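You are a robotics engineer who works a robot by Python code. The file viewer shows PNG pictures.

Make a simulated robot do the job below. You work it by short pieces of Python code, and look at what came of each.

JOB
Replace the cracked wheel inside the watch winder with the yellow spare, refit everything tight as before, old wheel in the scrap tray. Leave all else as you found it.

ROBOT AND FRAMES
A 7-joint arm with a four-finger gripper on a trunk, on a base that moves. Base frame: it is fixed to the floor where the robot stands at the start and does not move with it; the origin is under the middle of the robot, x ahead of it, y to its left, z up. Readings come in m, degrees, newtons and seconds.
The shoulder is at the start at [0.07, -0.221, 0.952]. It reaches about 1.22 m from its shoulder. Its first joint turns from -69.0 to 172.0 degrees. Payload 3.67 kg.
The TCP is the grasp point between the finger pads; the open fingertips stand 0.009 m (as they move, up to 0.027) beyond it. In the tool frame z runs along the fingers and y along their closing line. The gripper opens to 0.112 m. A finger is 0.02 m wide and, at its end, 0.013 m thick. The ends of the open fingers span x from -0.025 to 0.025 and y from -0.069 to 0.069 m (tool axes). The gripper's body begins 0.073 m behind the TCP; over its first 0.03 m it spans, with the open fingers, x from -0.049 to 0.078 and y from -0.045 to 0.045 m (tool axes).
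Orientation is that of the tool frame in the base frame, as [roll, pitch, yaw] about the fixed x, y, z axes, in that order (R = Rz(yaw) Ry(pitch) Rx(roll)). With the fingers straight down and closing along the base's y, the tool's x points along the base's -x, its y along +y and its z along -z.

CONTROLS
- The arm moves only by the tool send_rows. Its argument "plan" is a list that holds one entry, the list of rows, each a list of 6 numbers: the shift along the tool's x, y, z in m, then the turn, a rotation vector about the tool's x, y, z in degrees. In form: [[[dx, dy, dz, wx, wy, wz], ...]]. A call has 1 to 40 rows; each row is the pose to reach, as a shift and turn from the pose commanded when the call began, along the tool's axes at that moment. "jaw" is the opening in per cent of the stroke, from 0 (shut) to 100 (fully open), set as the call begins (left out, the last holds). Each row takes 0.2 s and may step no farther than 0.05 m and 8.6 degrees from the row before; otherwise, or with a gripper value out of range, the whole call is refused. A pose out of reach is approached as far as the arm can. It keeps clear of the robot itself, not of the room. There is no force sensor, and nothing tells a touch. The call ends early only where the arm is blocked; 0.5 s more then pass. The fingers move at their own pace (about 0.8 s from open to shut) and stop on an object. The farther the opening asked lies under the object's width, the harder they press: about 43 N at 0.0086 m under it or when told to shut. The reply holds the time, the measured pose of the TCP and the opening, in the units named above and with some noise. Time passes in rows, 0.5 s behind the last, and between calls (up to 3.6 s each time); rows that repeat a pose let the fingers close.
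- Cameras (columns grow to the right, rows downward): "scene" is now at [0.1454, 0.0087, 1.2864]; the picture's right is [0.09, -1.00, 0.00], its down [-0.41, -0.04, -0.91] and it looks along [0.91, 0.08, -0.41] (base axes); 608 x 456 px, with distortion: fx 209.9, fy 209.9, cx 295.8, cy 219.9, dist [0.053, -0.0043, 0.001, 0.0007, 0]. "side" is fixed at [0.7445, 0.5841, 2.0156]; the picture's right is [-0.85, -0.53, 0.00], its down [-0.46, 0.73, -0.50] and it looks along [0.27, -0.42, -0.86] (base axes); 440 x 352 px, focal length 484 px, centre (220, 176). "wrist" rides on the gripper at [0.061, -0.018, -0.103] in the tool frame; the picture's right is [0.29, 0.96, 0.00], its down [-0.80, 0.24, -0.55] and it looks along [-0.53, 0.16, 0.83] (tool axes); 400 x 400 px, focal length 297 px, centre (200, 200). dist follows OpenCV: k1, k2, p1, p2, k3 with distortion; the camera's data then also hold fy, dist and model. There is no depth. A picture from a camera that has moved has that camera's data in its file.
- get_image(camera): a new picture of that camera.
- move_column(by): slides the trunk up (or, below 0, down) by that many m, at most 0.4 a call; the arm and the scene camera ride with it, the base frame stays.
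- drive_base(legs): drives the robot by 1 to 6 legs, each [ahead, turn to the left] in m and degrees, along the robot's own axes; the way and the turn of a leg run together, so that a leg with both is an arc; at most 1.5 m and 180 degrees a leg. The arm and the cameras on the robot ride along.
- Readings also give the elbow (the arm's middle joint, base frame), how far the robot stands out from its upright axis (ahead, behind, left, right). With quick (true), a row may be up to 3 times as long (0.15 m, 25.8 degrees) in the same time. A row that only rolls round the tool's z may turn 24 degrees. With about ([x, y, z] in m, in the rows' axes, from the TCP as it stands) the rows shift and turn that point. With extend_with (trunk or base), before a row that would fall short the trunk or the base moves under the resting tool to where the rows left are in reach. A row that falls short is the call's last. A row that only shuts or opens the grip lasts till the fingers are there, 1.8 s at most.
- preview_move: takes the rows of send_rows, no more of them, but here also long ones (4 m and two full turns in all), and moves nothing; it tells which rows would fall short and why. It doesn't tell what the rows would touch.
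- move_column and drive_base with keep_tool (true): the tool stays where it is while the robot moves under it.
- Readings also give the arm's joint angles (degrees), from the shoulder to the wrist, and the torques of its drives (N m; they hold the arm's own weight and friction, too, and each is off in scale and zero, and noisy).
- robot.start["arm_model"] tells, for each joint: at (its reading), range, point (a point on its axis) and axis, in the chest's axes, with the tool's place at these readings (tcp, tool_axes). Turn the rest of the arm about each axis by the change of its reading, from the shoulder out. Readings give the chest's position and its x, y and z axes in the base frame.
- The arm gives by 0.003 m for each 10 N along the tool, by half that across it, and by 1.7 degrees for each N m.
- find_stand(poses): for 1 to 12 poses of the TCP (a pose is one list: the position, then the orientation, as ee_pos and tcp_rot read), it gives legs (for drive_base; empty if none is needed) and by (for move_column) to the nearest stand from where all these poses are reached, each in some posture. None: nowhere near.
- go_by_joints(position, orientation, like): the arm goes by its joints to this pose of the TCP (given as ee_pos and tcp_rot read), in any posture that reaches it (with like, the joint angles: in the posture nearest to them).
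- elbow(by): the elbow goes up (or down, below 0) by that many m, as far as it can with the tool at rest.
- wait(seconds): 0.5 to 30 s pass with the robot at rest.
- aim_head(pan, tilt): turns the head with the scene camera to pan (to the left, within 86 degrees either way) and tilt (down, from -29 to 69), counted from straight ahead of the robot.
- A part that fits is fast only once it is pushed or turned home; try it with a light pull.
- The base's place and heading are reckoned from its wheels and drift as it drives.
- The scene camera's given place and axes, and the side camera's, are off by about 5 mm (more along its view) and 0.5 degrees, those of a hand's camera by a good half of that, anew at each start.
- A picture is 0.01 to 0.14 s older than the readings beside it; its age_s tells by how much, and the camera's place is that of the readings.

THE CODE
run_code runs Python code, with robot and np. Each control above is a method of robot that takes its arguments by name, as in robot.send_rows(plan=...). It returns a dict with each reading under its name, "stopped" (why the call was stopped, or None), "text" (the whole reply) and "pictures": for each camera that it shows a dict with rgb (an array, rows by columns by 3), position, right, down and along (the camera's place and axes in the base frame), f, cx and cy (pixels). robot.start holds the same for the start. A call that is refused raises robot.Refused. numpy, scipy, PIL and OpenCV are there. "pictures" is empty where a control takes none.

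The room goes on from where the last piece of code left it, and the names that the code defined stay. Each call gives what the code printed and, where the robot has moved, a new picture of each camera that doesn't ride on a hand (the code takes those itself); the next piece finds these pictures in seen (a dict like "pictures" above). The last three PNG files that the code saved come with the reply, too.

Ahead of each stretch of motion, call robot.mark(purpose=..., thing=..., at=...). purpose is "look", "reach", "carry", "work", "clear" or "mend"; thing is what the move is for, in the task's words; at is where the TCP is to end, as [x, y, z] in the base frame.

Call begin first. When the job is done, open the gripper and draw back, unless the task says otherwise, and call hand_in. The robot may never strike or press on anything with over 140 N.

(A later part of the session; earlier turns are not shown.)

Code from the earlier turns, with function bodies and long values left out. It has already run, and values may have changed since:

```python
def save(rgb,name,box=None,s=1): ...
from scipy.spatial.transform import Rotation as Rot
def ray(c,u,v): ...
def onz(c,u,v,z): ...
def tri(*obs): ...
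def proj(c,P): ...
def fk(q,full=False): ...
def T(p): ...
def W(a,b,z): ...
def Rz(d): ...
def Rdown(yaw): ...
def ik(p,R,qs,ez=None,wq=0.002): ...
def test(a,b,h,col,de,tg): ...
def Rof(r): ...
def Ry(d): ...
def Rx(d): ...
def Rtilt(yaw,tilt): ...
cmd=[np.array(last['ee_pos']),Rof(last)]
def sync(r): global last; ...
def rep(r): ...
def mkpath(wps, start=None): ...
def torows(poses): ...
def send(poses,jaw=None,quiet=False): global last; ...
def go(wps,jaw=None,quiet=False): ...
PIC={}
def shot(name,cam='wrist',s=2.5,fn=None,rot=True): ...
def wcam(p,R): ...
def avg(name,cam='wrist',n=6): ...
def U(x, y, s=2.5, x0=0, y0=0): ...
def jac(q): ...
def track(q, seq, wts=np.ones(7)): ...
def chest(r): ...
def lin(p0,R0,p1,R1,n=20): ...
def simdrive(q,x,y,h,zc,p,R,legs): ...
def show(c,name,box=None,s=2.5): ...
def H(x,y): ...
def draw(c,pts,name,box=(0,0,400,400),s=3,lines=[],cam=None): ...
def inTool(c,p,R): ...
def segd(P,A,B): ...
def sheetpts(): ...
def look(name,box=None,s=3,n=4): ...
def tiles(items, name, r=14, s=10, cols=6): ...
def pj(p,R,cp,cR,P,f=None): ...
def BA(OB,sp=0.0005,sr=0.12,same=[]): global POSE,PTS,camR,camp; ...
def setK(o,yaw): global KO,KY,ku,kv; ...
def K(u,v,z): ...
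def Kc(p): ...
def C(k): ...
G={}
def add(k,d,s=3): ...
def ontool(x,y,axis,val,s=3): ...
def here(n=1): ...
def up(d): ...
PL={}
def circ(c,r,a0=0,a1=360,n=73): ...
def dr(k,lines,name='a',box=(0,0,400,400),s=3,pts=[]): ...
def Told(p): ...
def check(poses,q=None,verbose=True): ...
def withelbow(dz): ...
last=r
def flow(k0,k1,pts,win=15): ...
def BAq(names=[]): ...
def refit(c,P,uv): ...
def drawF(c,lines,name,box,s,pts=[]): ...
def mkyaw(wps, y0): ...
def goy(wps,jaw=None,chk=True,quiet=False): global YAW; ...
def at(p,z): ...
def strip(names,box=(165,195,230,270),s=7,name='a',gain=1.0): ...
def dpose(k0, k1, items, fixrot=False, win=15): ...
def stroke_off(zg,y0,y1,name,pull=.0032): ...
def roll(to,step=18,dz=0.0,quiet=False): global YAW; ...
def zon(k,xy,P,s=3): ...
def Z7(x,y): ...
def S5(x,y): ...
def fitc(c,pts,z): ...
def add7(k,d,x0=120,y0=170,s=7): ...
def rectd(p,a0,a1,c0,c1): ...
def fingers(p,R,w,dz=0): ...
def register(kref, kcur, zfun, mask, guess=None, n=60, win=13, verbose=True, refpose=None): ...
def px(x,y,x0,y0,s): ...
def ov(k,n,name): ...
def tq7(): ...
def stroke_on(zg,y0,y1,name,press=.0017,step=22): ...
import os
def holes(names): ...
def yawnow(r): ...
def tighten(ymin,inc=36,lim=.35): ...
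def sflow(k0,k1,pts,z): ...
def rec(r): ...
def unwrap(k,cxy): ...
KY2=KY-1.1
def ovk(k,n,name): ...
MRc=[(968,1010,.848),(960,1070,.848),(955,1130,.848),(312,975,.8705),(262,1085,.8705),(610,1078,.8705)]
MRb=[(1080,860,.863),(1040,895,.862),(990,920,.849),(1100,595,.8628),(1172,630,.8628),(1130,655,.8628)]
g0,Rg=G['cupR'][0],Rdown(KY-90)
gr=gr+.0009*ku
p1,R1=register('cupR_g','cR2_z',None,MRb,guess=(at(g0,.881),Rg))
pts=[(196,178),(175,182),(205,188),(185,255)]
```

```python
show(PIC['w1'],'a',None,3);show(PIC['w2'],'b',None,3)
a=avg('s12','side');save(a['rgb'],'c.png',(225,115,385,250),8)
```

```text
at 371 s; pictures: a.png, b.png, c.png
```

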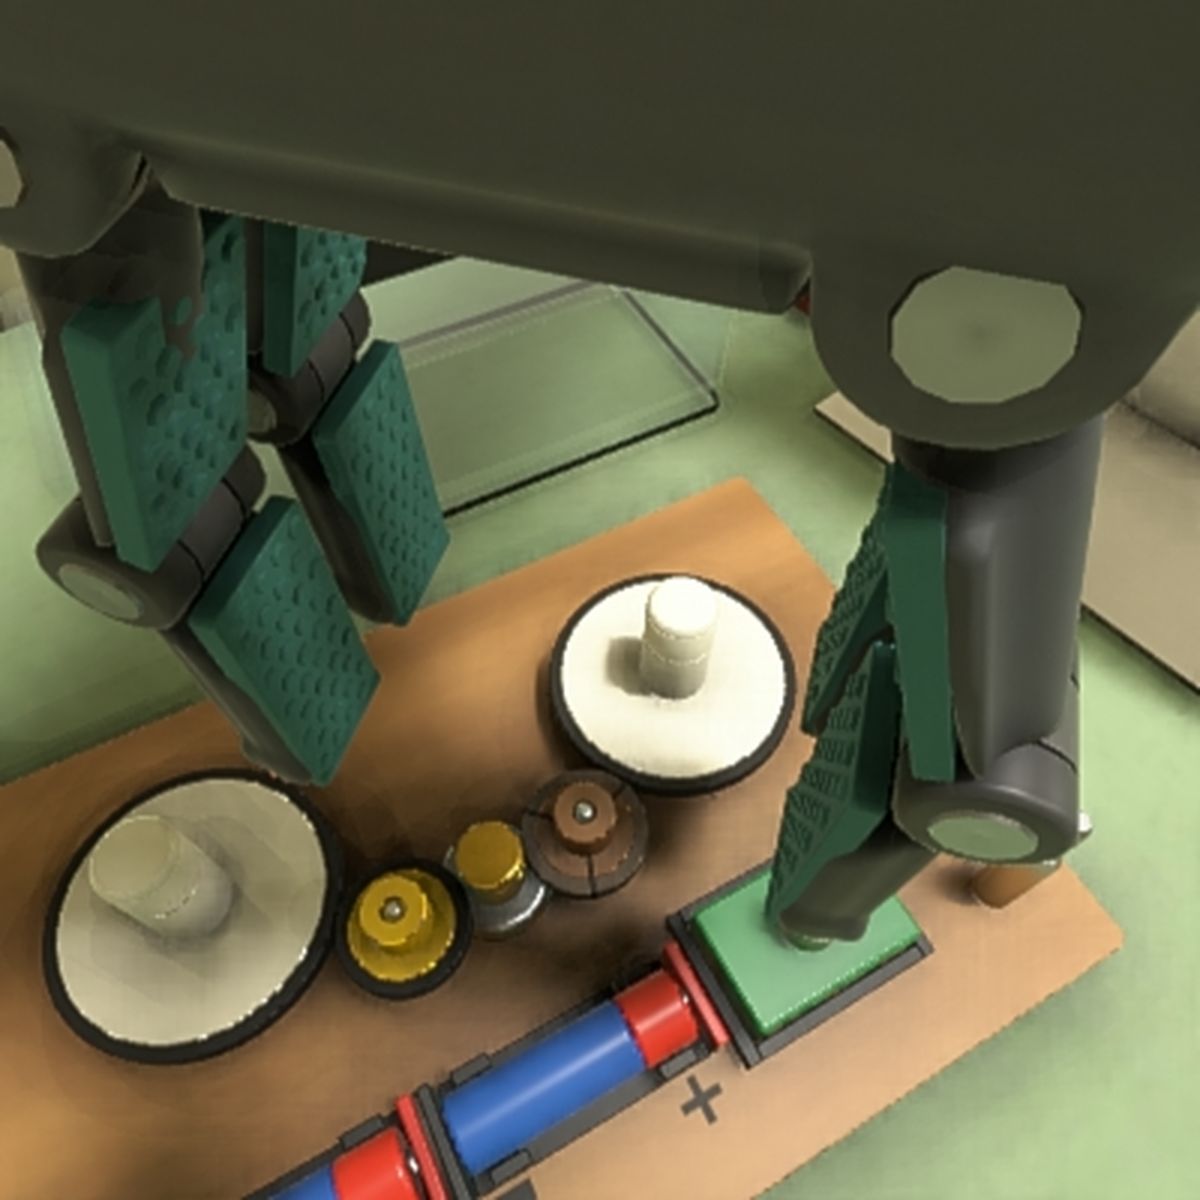

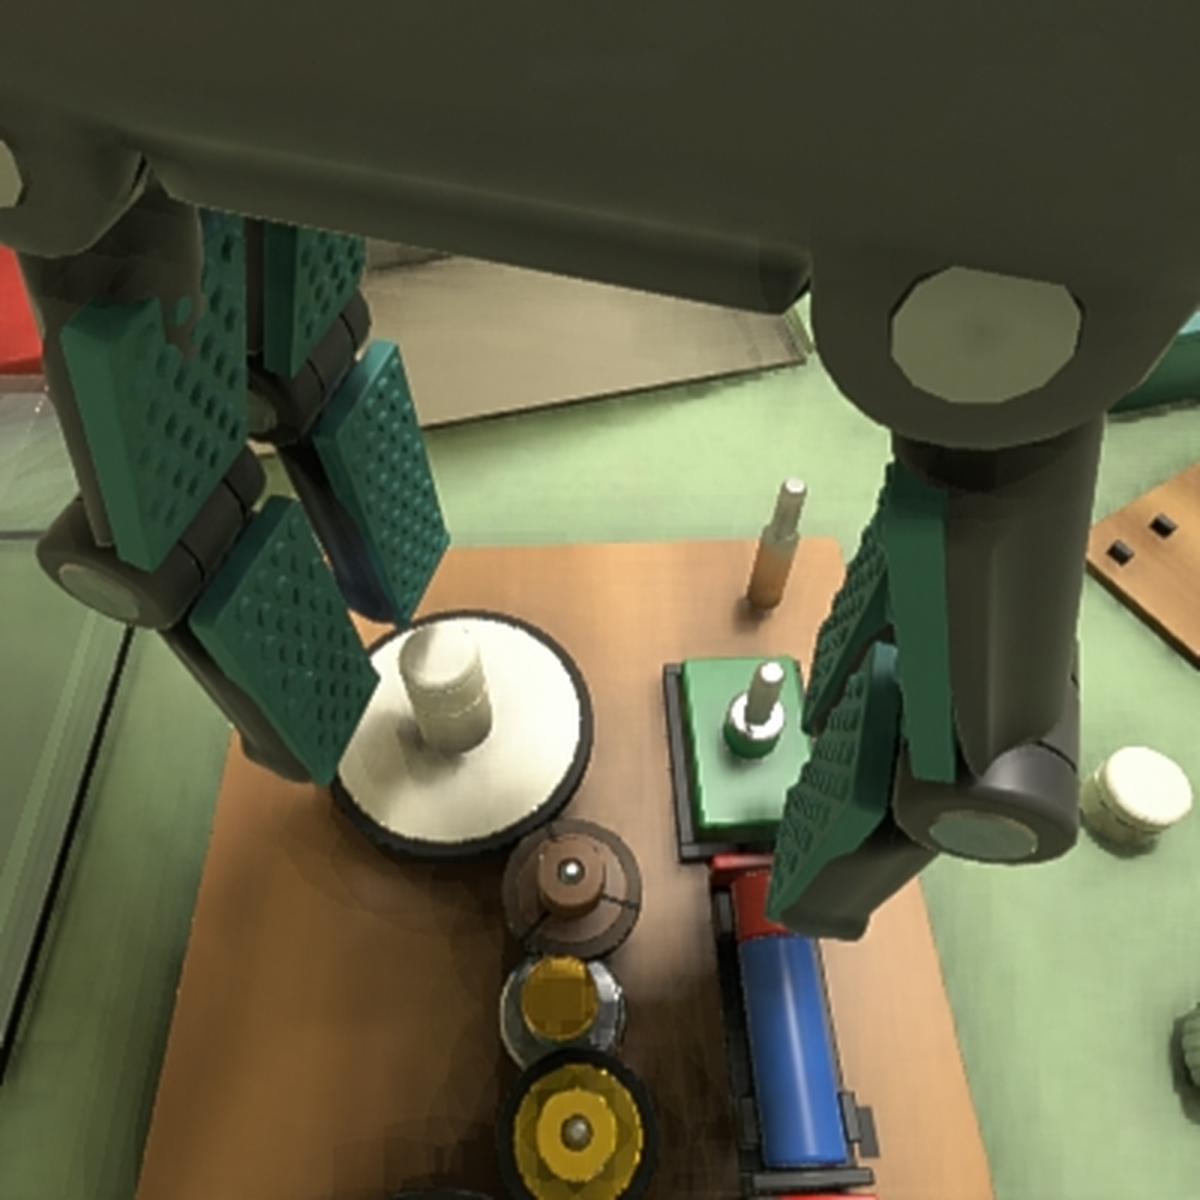

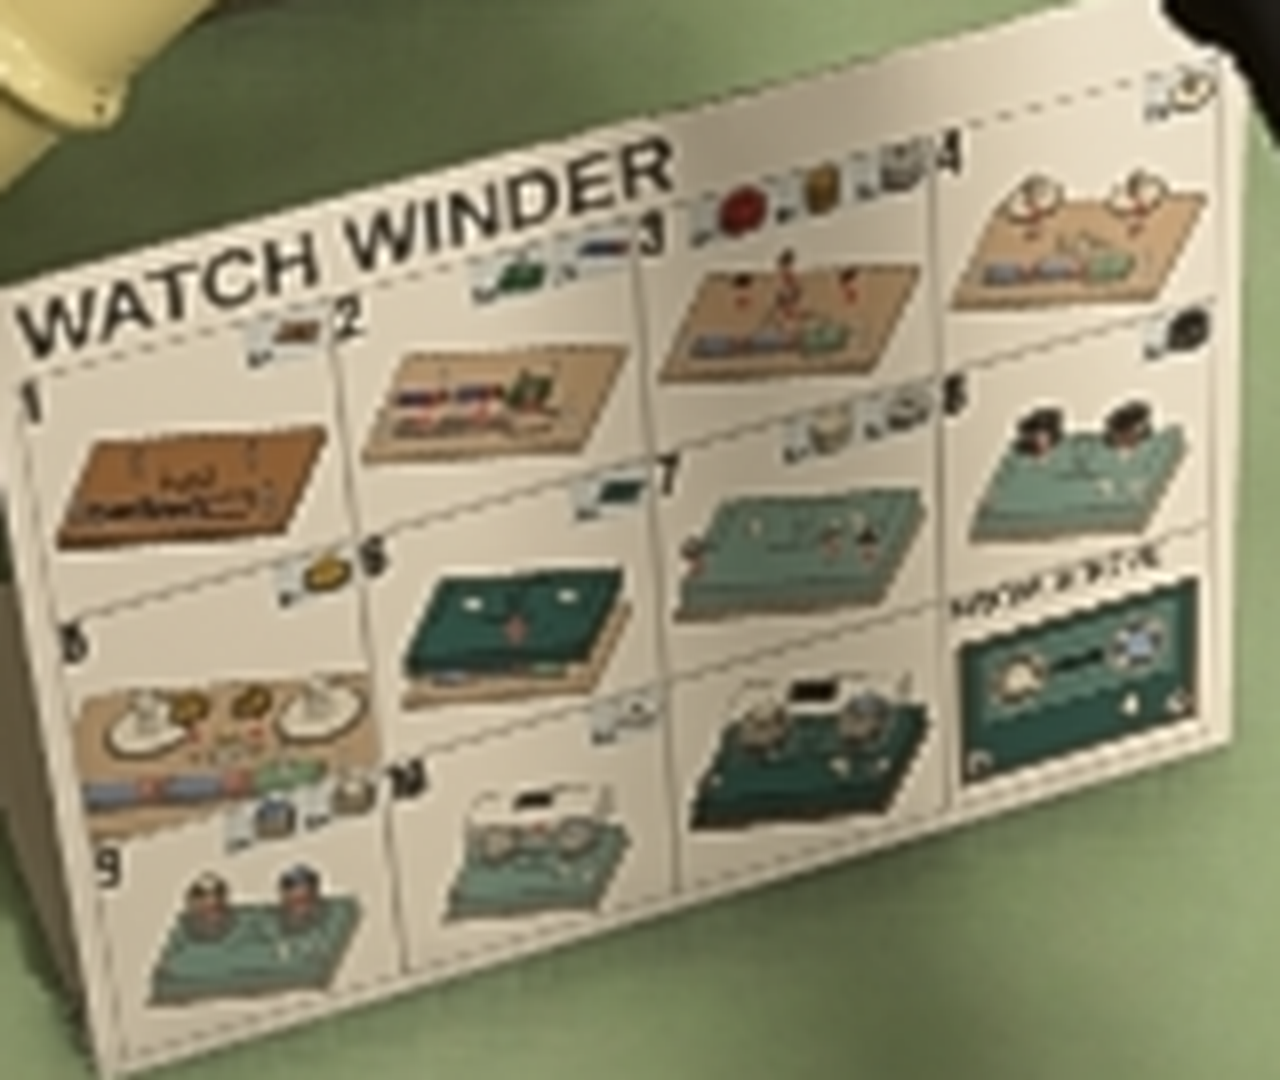

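```python
robot.mark(purpose='work',thing='right cup with the blue watch',at=list(map(float,gr)))
LOG=[]
def probe(z,ref='cupR_g',M=None,g=None,gxy=None,step=.003,gz=None):
    M=M or MRc[:5];g=g0 if g is None else g;gxy=gr if gxy is None else gxy
    r=goy([(at(gxy,z),KY2-90,step)],chk=False,quiet=True);n='pr%d'%len(LOG);c=avg(n,n=4);c['cmd']=(cmd[0].copy(),cmd[1].copy())
    p1,R1=register(ref,n,None,M,guess=(at(g,c['tcp'][0][2]+.0013),Rg),verbose=False);d=p1-g;LOG.append((n,z,p1))
    print('%s cmd %.4f above seat %.2f lag %.2f (read %.2f) uv %.2f %.2f tq1 %.1f tq3 %.1f'%(n,z,d[2]*1e3,(p1[2]-z)*1e3,(c['tcp'][0][2]-z)*1e3,d@ku*1e3,d@kv*1e3,r['joint torques'][0],r['joint torques'][2]),r['stopped'])
    return p1[2]-g[2],p1[2]-z
h,lag=probe(.898,step=.006)
for z in [.886,.883,.880,.877,.874,.871]:
    h,lag=probe(z)
    if last['stopped'] or lag>.0085: break
```

```text
pr0 cmd 0.8980 above seat 14.16 lag -3.84 (read -4.89) uv -0.64 -0.13 tq1 47.7 tq3 18.7 None
pr1 cmd 0.8860 above seat 6.64 lag 0.64 (read -1.12) uv -0.16 0.23 tq1 42.2 tq3 16.1 None
pr2 cmd 0.8830 above seat 3.40 lag 0.40 (read -2.74) uv -0.18 0.16 tq1 43.0 tq3 15.2 None
pr3 cmd 0.8800 above seat 0.97 lag 0.97 (read -0.65) uv 0.19 -0.13 tq1 41.9 tq3 14.4 None
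pr4 cmd 0.8770 above seat 0.54 lag 3.54 (read 2.31) uv -0.32 0.33 tq1 37.9 tq3 13.5 None
pr5 cmd 0.8740 above seat -0.70 lag 5.30 (read 3.36) uv -0.02 0.26 tq1 35.6 tq3 11.5 None
pr6 cmd 0.8710 above seat -0.91 lag 8.09 (read 6.69) uv -0.24 0.27 tq1 31.1 tq3 9.5 None
at 375 s; pictures: scene, side
```

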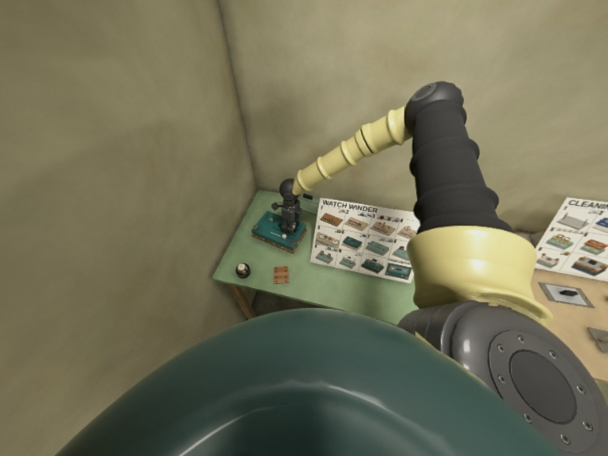

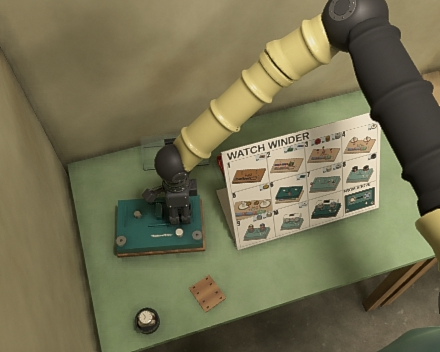

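```python
robot.mark(purpose='clear',thing='right cup with the blue watch',at=list(map(float,at(gr,.935))))
goy([(at(gr,.8785),KY2-90,.004)],chk=False,quiet=True)
send(here(1),jaw=61,quiet=True);look('cR2_r')
p1,R1=register('cupR_g','cR2_r',None,MRc[:5],guess=(at(g0,.8795),Rg));print('hand above ref',(p1[2]-g0[2])*1e3)
print((flow('cupR_0','cR2_r',pts)-np.array(pts)).round(2).tolist())
strip(['cupR_0','cR2_r'],(100,130,400,400),3,'cR2_r')
```

```text
cR2_r cam in cmd frame [  58.1381  -18.2697 -102.9   ] [ 0.15  0.72 -0.09]
cR2_r vs cupR_g off cmd uvz mm [ 0.23 -0.03 -0.39] turn [0.01 0.03 0.01] res [0.1 0.1 0.  0.1 0.1]
hand above ref -0.8884844850357565
[[1.68, -1.14], [1.56, -0.91], [1.67, -1.07], [1.57, -0.15]]
at 376 s; pictures: scene, side, cR2_r.png
```

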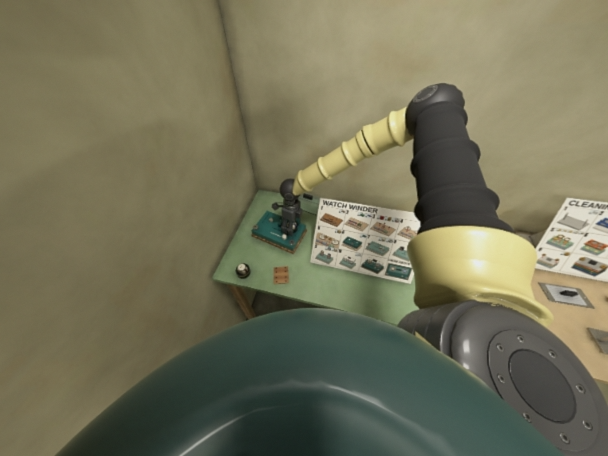

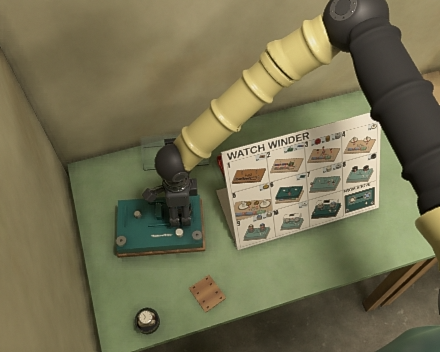

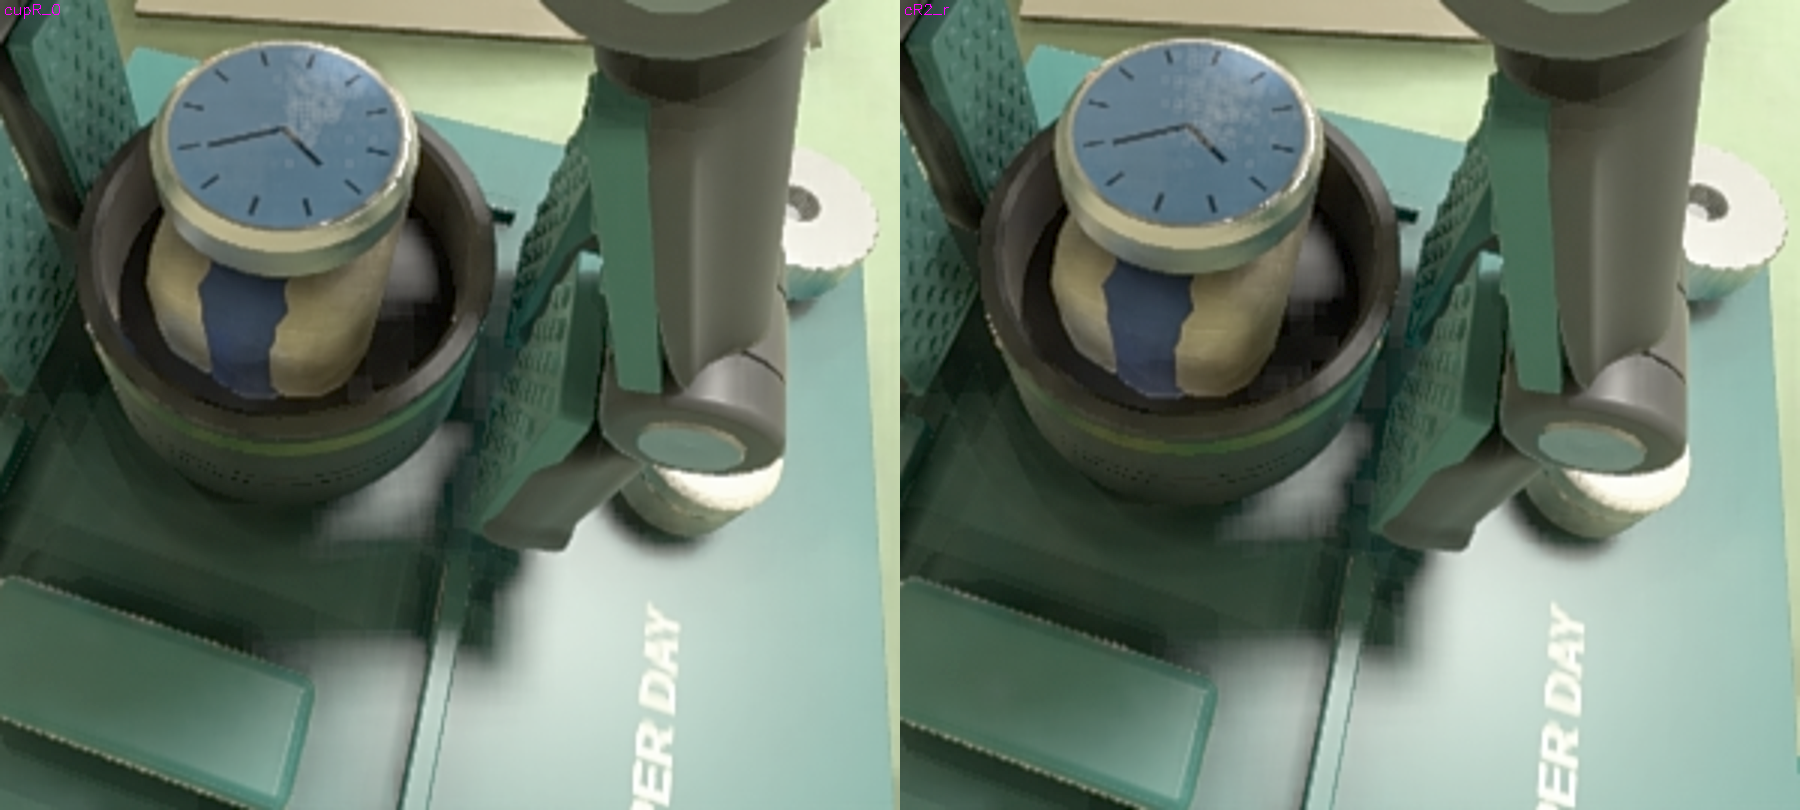

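```python
pl=at(PL['cupL'][0],.8295)
robot.mark(purpose='reach',thing='left cup with the cream watch',at=list(map(float,pl)))
goy([(at(gr,.945),KY2-90,.025,.012),(at(pl,.915),KY-90,.04,.025),(at(pl,.885),KY-90,.02)])
look('cL2_h')
c=C('cL2_h');dr('cL2_h',[circ(at(pl,.8515),.0175),circ(at(pl,.8275),.0295),circ(at(pl,.7995),.0295)],'cL2_h',(60,120,340,380),4)
```

```text
rows 13 q end [ 99.  19.  48. 111.  83.  50.  51.] margin [ 63.  42.  98.  31.  71.  63. 121.] sheet clear upper/fore/hand [0.197 0.066 0.058] elbow z min 1.42
t 379.9 stop None p [1.0477 0.4096 0.8833] T [ 0.0601 -0.1237  0.8833] yaw -141.5 zax [-0.    -0.002 -1.   ] w 0.068 
  q [98.1, 18.9, 47.7, 110.8, 82.4, 50.5, 51.3] elbT [ 0.26 -0.43  1.41] chest z 1.3687 
  tq [42.81, -0.28, 15.45, 1.15, 0.2, -0.44, 0.0]
  err mm [-1.0007 -1.3274 -1.7   ]
cL2_h cam in cmd frame [  57.622  -17.053 -103.4  ] [-0.16  0.53  0.1 ]
at 380 s; pictures: scene, side, cL2_h.png
```

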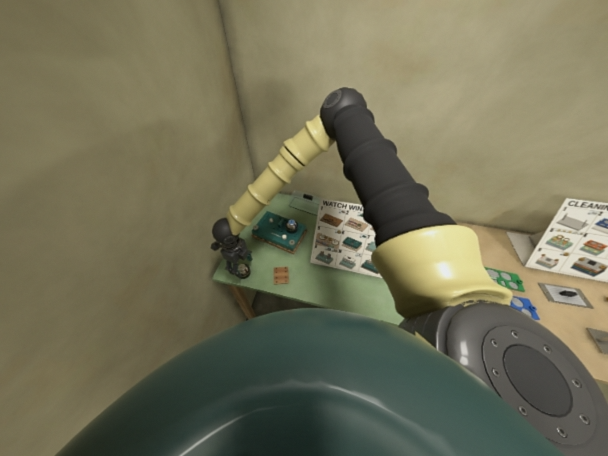

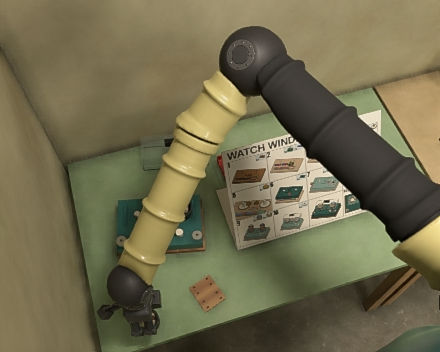

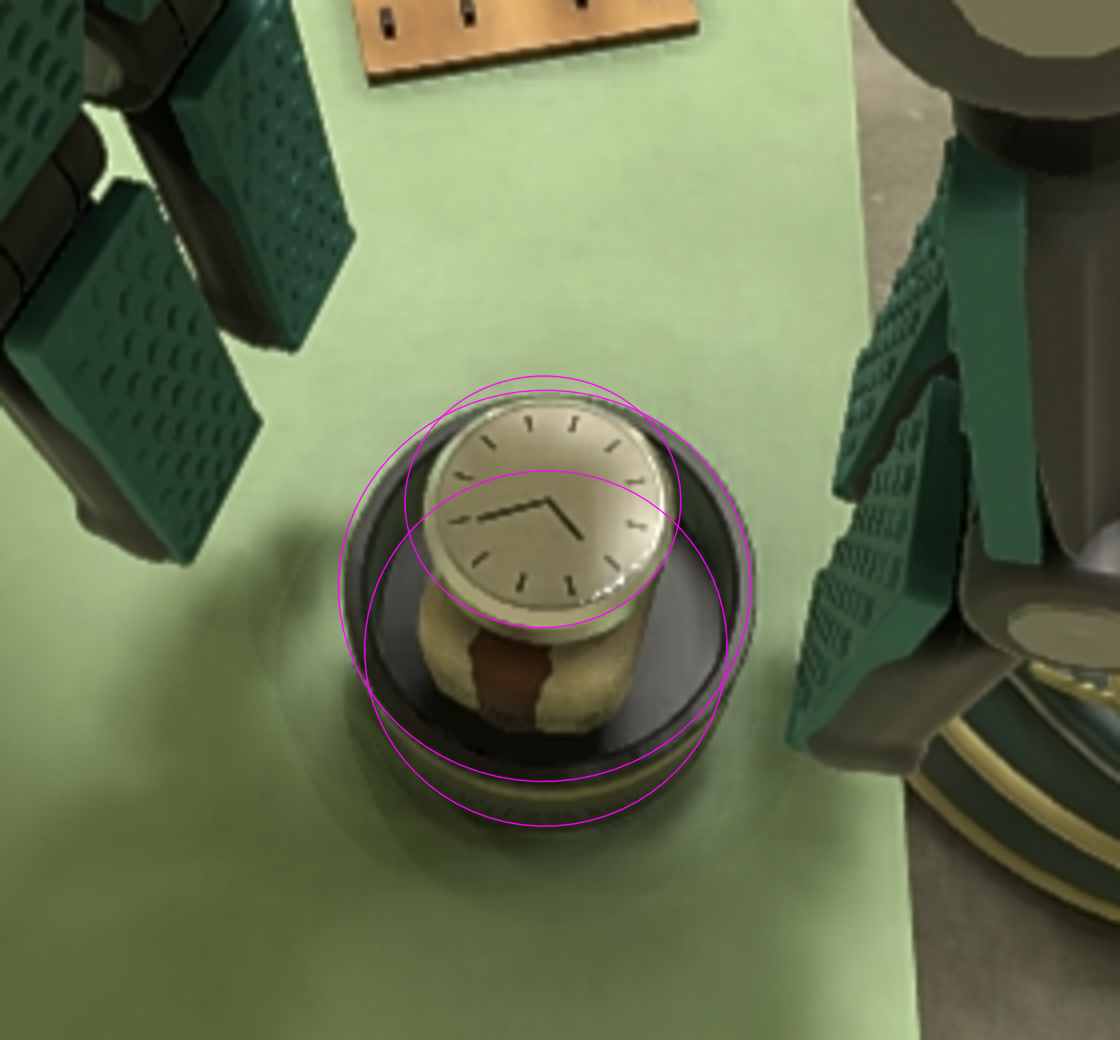

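```python
goy([(at(pl,.830),KY-90,.02)],chk=False,quiet=True)
send(here(1),jaw=43)
gl=K(-.0001,.0547,.880)
robot.mark(purpose='carry',thing='left cup with the cream watch',at=list(map(float,gl)))
goy([(at(pl,.925),KY-90,.025,.035),(at(gl,.925),KY2-90,.035,.015),(at(gl,.902),KY2-90,.015)])
look('cL2_u')
show(PIC['cupL_g'],'a',None,3)
print((flow('cupL_u','cL2_u',pts)-np.array(pts)).round(2).tolist())
print((flow('cupL_g','cL2_u',pts)-np.array(pts)).round(2).tolist())
```

```text
t 381.7 stop None p [1.0476 0.4108 0.8286] T [ 0.0592 -0.1228  0.8286] yaw -141.5 zax [-0.    -0.002 -1.   ] w 0.0568 
  q [93.7, 17.1, 45.9, 107.0, 79.0, 48.2, 52.2] elbT [ 0.26 -0.42  1.38] chest z 1.3687 
  tq [44.32, 0.88, 15.57, 2.21, 0.16, -0.57, 0.0]
  err mm [-1.1007 -0.1274 -1.4   ]
rows 14 q end [98. 32. 48. 90. 98. 53. 13.] margin [ 68.  41.  98.  32.  65.  61. 120.] sheet clear upper/fore/hand [0.186 0.14  0.171] elbow z min 1.39
t 385.5 stop None p [1.2293 0.2054 0.9011] T [ 0.3304 -0.164   0.9011] yaw -142.5 zax [ 0.004 -0.002 -1.   ] w 0.0568 
  q [98.3, 32.5, 47.8, 90.7, 98.0, 52.5, 13.4] elbT [ 0.3  -0.55  1.41] chest z 1.3689 
  tq [48.65, -1.84, 16.03, -2.58, 0.17, -0.34, 0.0]
  err mm [-1.5572 -0.3773 -0.9   ]
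cL2_u cam in cmd frame [  58.4446  -19.5975 -103.2   ] [-0.11  0.61 -0.06]
[[-1.26, -1.29], [-1.53, -1.2], [-1.38, -1.44], [-0.89, -0.73]]
[[-1.28, -1.3], [-1.77, -1.14], [-1.21, -1.25], [-0.51, -1.52]]
at 386 s; pictures: scene, side, cL2_u.png, a.png
```

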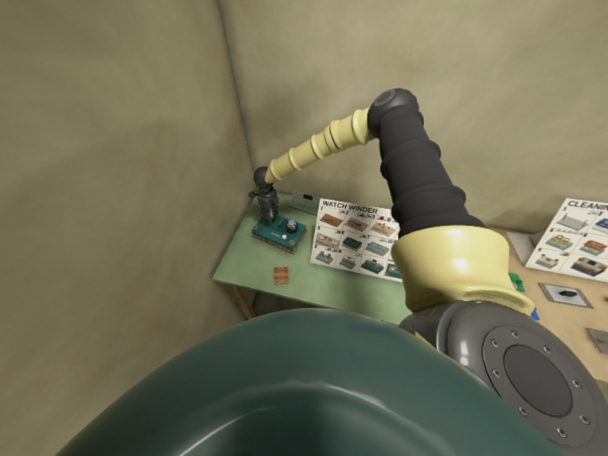

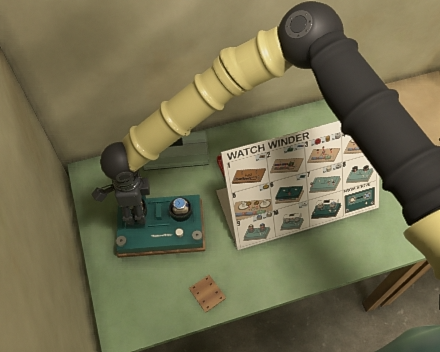

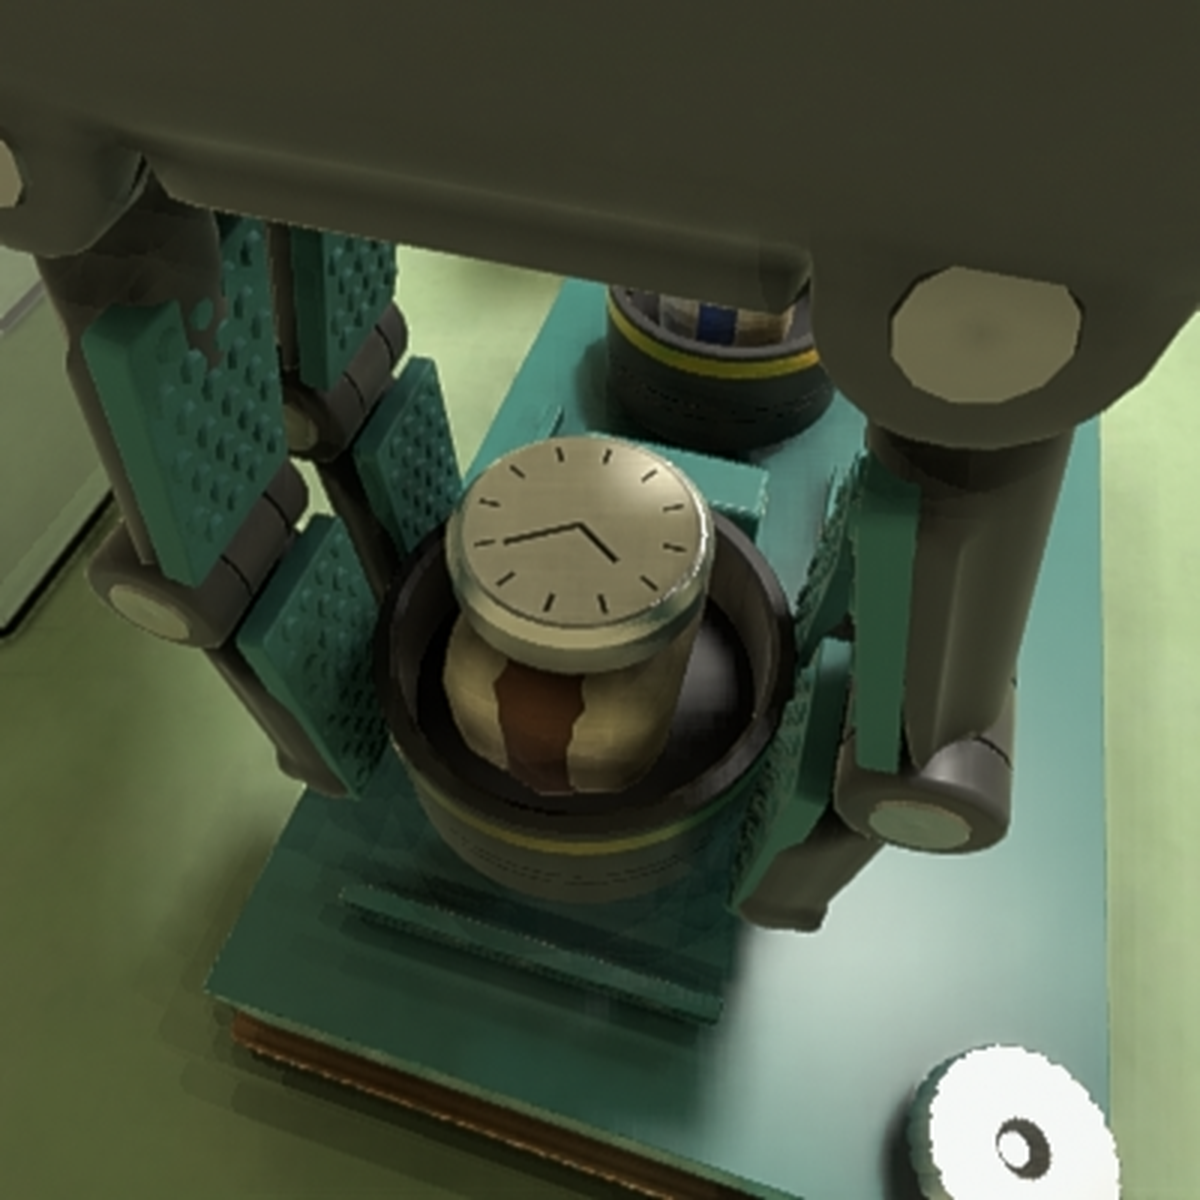

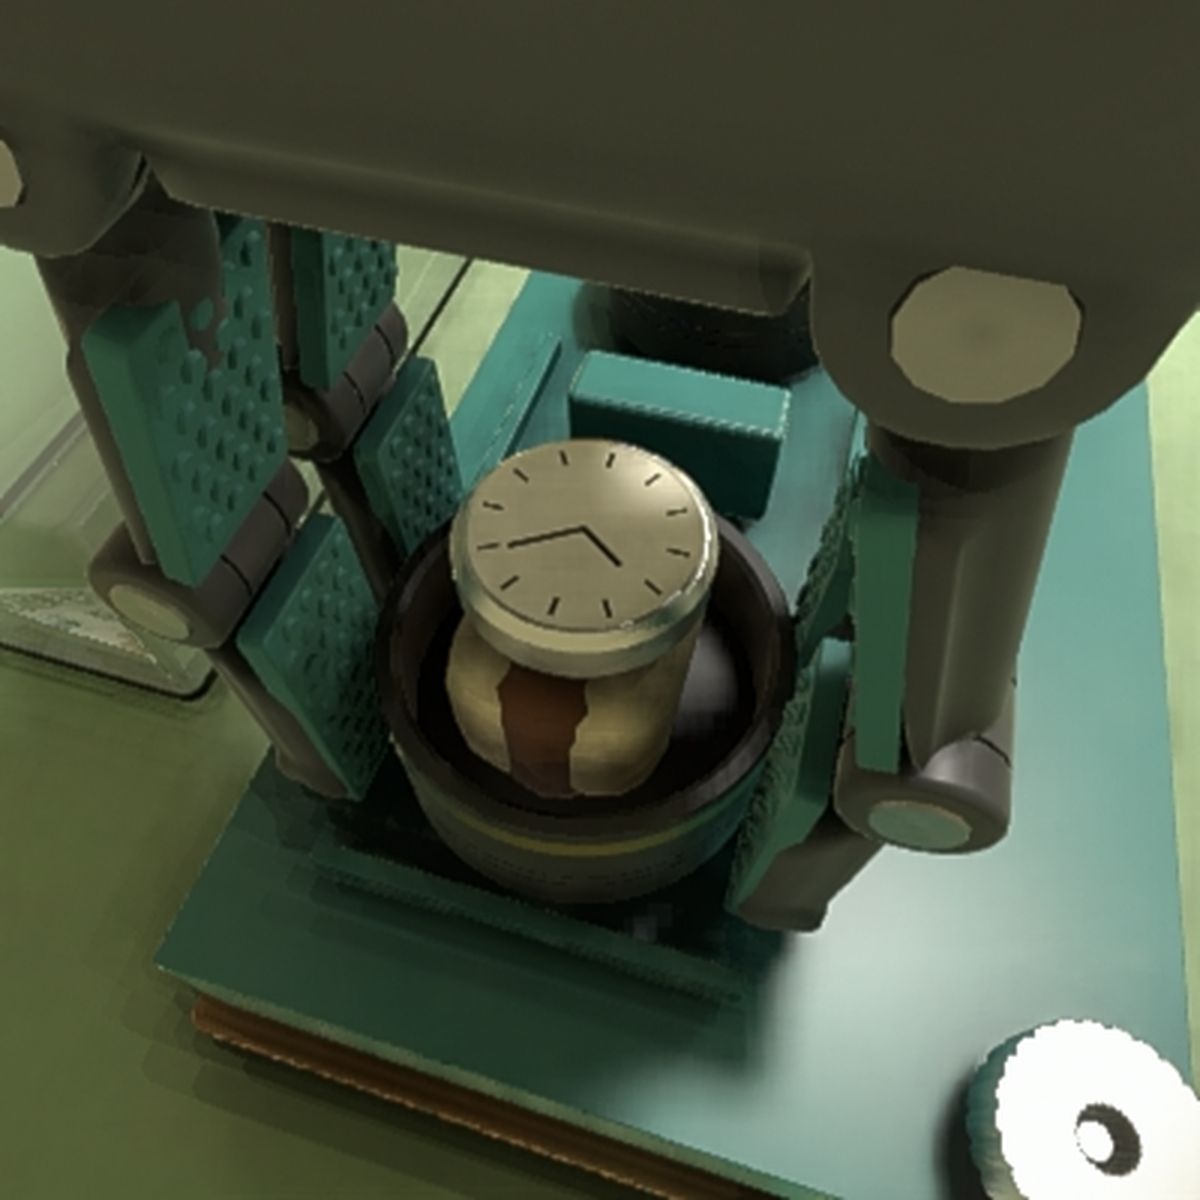

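```python
ML=[(157,962,.848),(197,1015,.808),(1108,1138,.8628),(1075,1022,.8628),(1000,1090,.8628),(785,392,.8705),(780,438,.8705)]
gL0=G['cupL'][0]
register('cupL_g','cupL_u',None,ML,guess=(at(gL0,.902),Rg))
p1,R1=register('cupL_g','cL2_u',None,ML,guess=(at(gL0,.902),Rg))
want=gL0-.00045*ku+.0003*kv
gl=gl+at(want-p1,0);print(Kc(gl))
goy([(at(gl,.892),KY2-90,.005)],chk=False);look('cL2_v');os.remove('cL2_v.png')
p1,R1=register('cupL_g','cL2_v',None,ML,guess=(at(gL0,.892),Rg));d=p1-want;print('off',d@ku*1e3,d@kv*1e3)
```

```text
cupL_u vs cupL_g off cmd uvz mm [ 0.44 -0.35  0.6 ] turn [-0.06 -0.3   0.08] res [0.1 0.5 0.2 0.  0.5 6.5 0.3]
cL2_u vs cupL_g off cmd uvz mm [-1.02 -0.43 -0.68] turn [ 0.16 -0.46  0.15] res [0.  7.  0.3 0.5 0.7 5.3 0.3]
[0.0005 0.0554 0.88  ]
t 386.6 stop None p [1.231  0.2051 0.8915] T [ 0.3318 -0.1632  0.8915] yaw -142.5 zax [ 0.004 -0.002 -1.   ] w 0.0568 
  q [97.6, 32.1, 47.7, 90.0, 97.8, 52.0, 13.3] elbT [ 0.29 -0.55  1.41] chest z 1.3689 
  tq [47.96, -0.44, 16.99, -2.33, 0.23, -0.56, -0.04]
  err mm [-0.7841 -0.6937 -0.5   ]
cL2_v cam in cmd frame [  57.9763  -18.0455 -103.4   ] [-0.17  0.64 -0.05]
cL2_v vs cupL_g off cmd uvz mm [-0.7   0.64  0.09] turn [-0.05 -0.27  0.18] res [0.2 0.4 0.1 0.5 0.4 3.  0.4]
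off -0.24915806587720302 0.33682158490788444
at 387 s; pictures: scene, side
```

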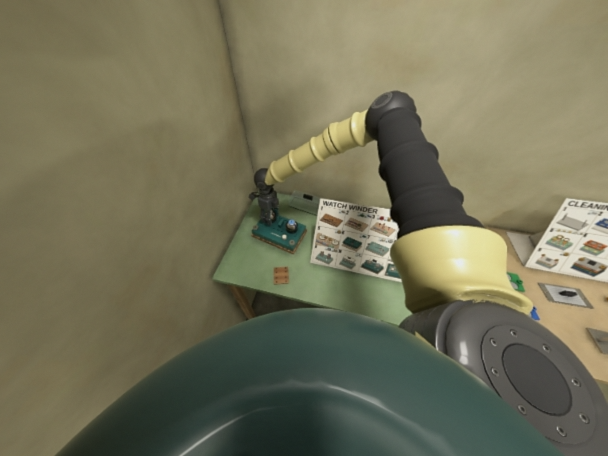

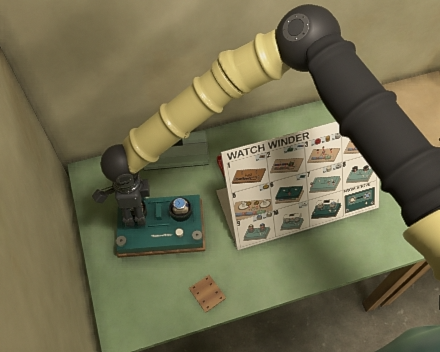

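```python
robot.mark(purpose='work',thing='left cup with the cream watch',at=list(map(float,gl)))
ML2=[m for i,m in enumerate(ML) if i!=5]
kw=dict(ref='cupL_g',M=ML2,g=gL0,gxy=gl)
h,lag=probe(.881,**kw)
if h<.0068 and not last['stopped']:
    h,lag=probe(.8715,step=.0025,**kw)
n=LOG[-1][0];print((flow('cupL_g',n,pts)-np.array(pts)).round(2).tolist())
strip(['cupL_g',n],(40,100,400,400),2,'a')
```

```text
pr7 cmd 0.8810 above seat 3.86 lag 2.86 (read 1.99) uv -0.29 0.34 tq1 44.9 tq3 14.8 None
pr8 cmd 0.8715 above seat -1.30 lag 7.20 (read 6.49) uv -0.32 0.19 tq1 37.2 tq3 12.8 None
[[-1.29, -1.27], [-1.51, -1.19], [-1.44, -1.45], [-0.79, -0.83]]
at 389 s; pictures: scene, side, a.png
```

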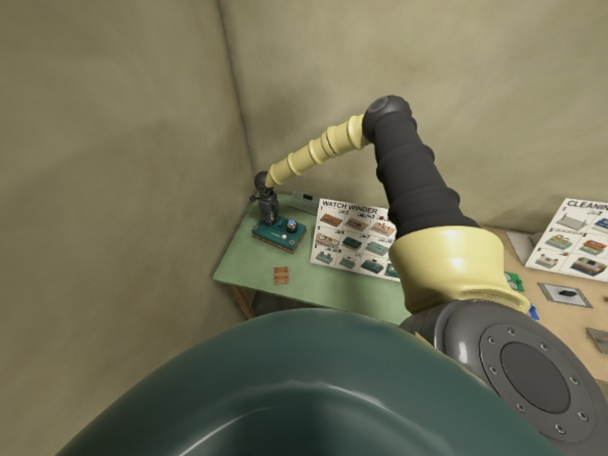

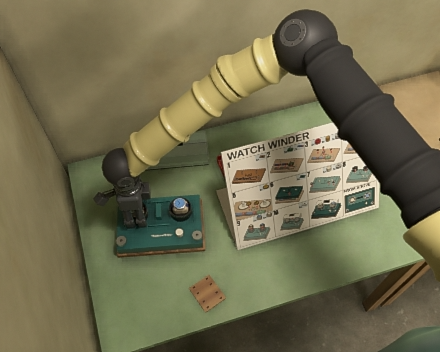

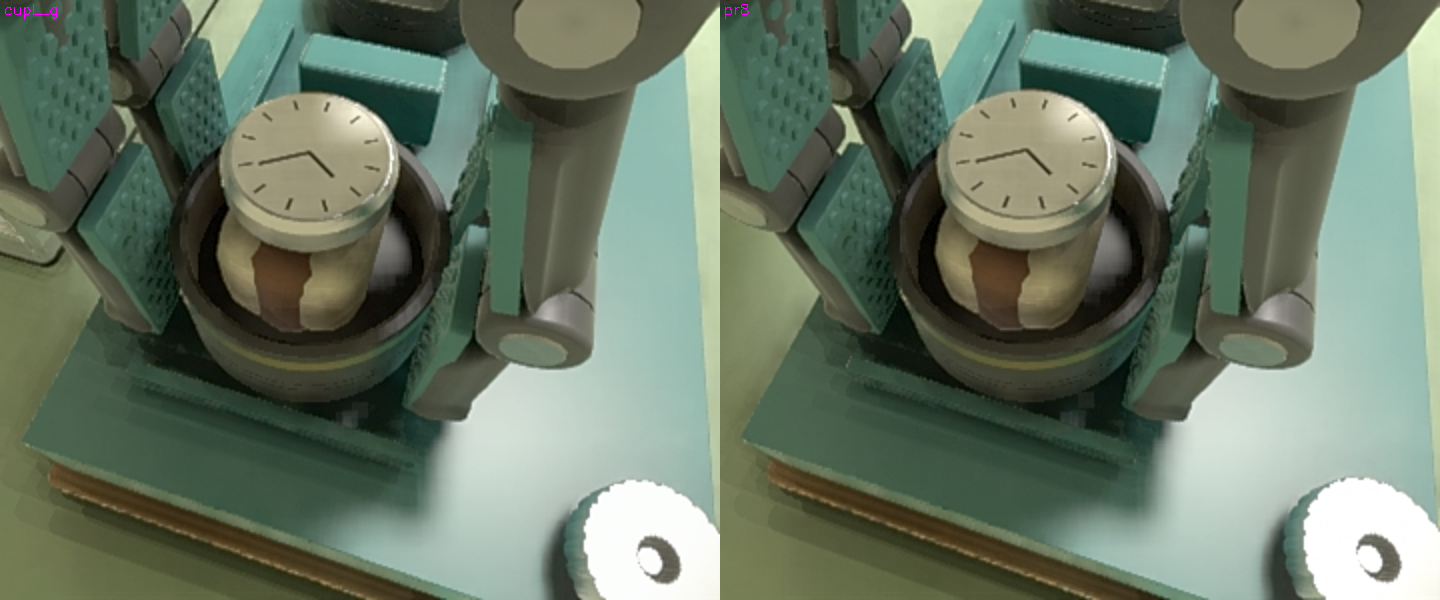

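```python
robot.mark(purpose='clear',thing='left cup with the cream watch',at=list(map(float,at(gl,.945))))
goy([(at(gl,.8785),KY2-90,.004)],chk=False,quiet=True)
send(here(1),jaw=64,quiet=True);look('cL2_r')
p1,R1=register('cupL_g','cL2_r',None,ML2,guess=(at(gL0,.879),Rg));print('hand above ref',(p1[2]-gL0[2])*1e3)
print((flow('cupL_g','cL2_r',pts)-np.array(pts)).round(2).tolist())
os.remove('cL2_r.png')
goy([(at(gl,.96),KY2-90,.025)],chk=False)
look('v12')
a=avg('s13','side');save(a['rgb'],'a.png',(60,100,260,270),6)
```

```text
cL2_r cam in cmd frame [  57.834   -19.6671 -103.8   ] [-0.18  0.36 -0.05]
cL2_r vs cupL_g off cmd uvz mm [-0.43  1.02 -0.25] turn [0.11 0.09 0.18] res [0.1 0.2 0.2 0.7 0.3 0. ]
hand above ref -1.2526180728942293
[[-0.12, -6.42], [4.61, -44.47], [-0.77, -7.22], [-0.17, -5.95]]
t 391.9 stop None p [1.2315 0.207  0.9594] T [ 0.331  -0.1614  0.9594] yaw -142.4 zax [ 0.002 -0.005 -1.   ] w 0.0721 
  q [102.8, 33.8, 48.6, 93.2, 100.3, 56.0, 12.8] elbT [ 0.29 -0.56  1.44] chest z 1.3694 
  tq [46.58, -2.68, 17.08, -2.83, 0.31, -0.31, -0.09]
  err mm [-0.2841  1.2063 -0.6   ]
v12 cam in cmd frame [  58.86    -18.3759 -102.2   ] [-0.26  0.45 -0.13]
at 392 s; pictures: scene, side, v12.png, a.png
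```

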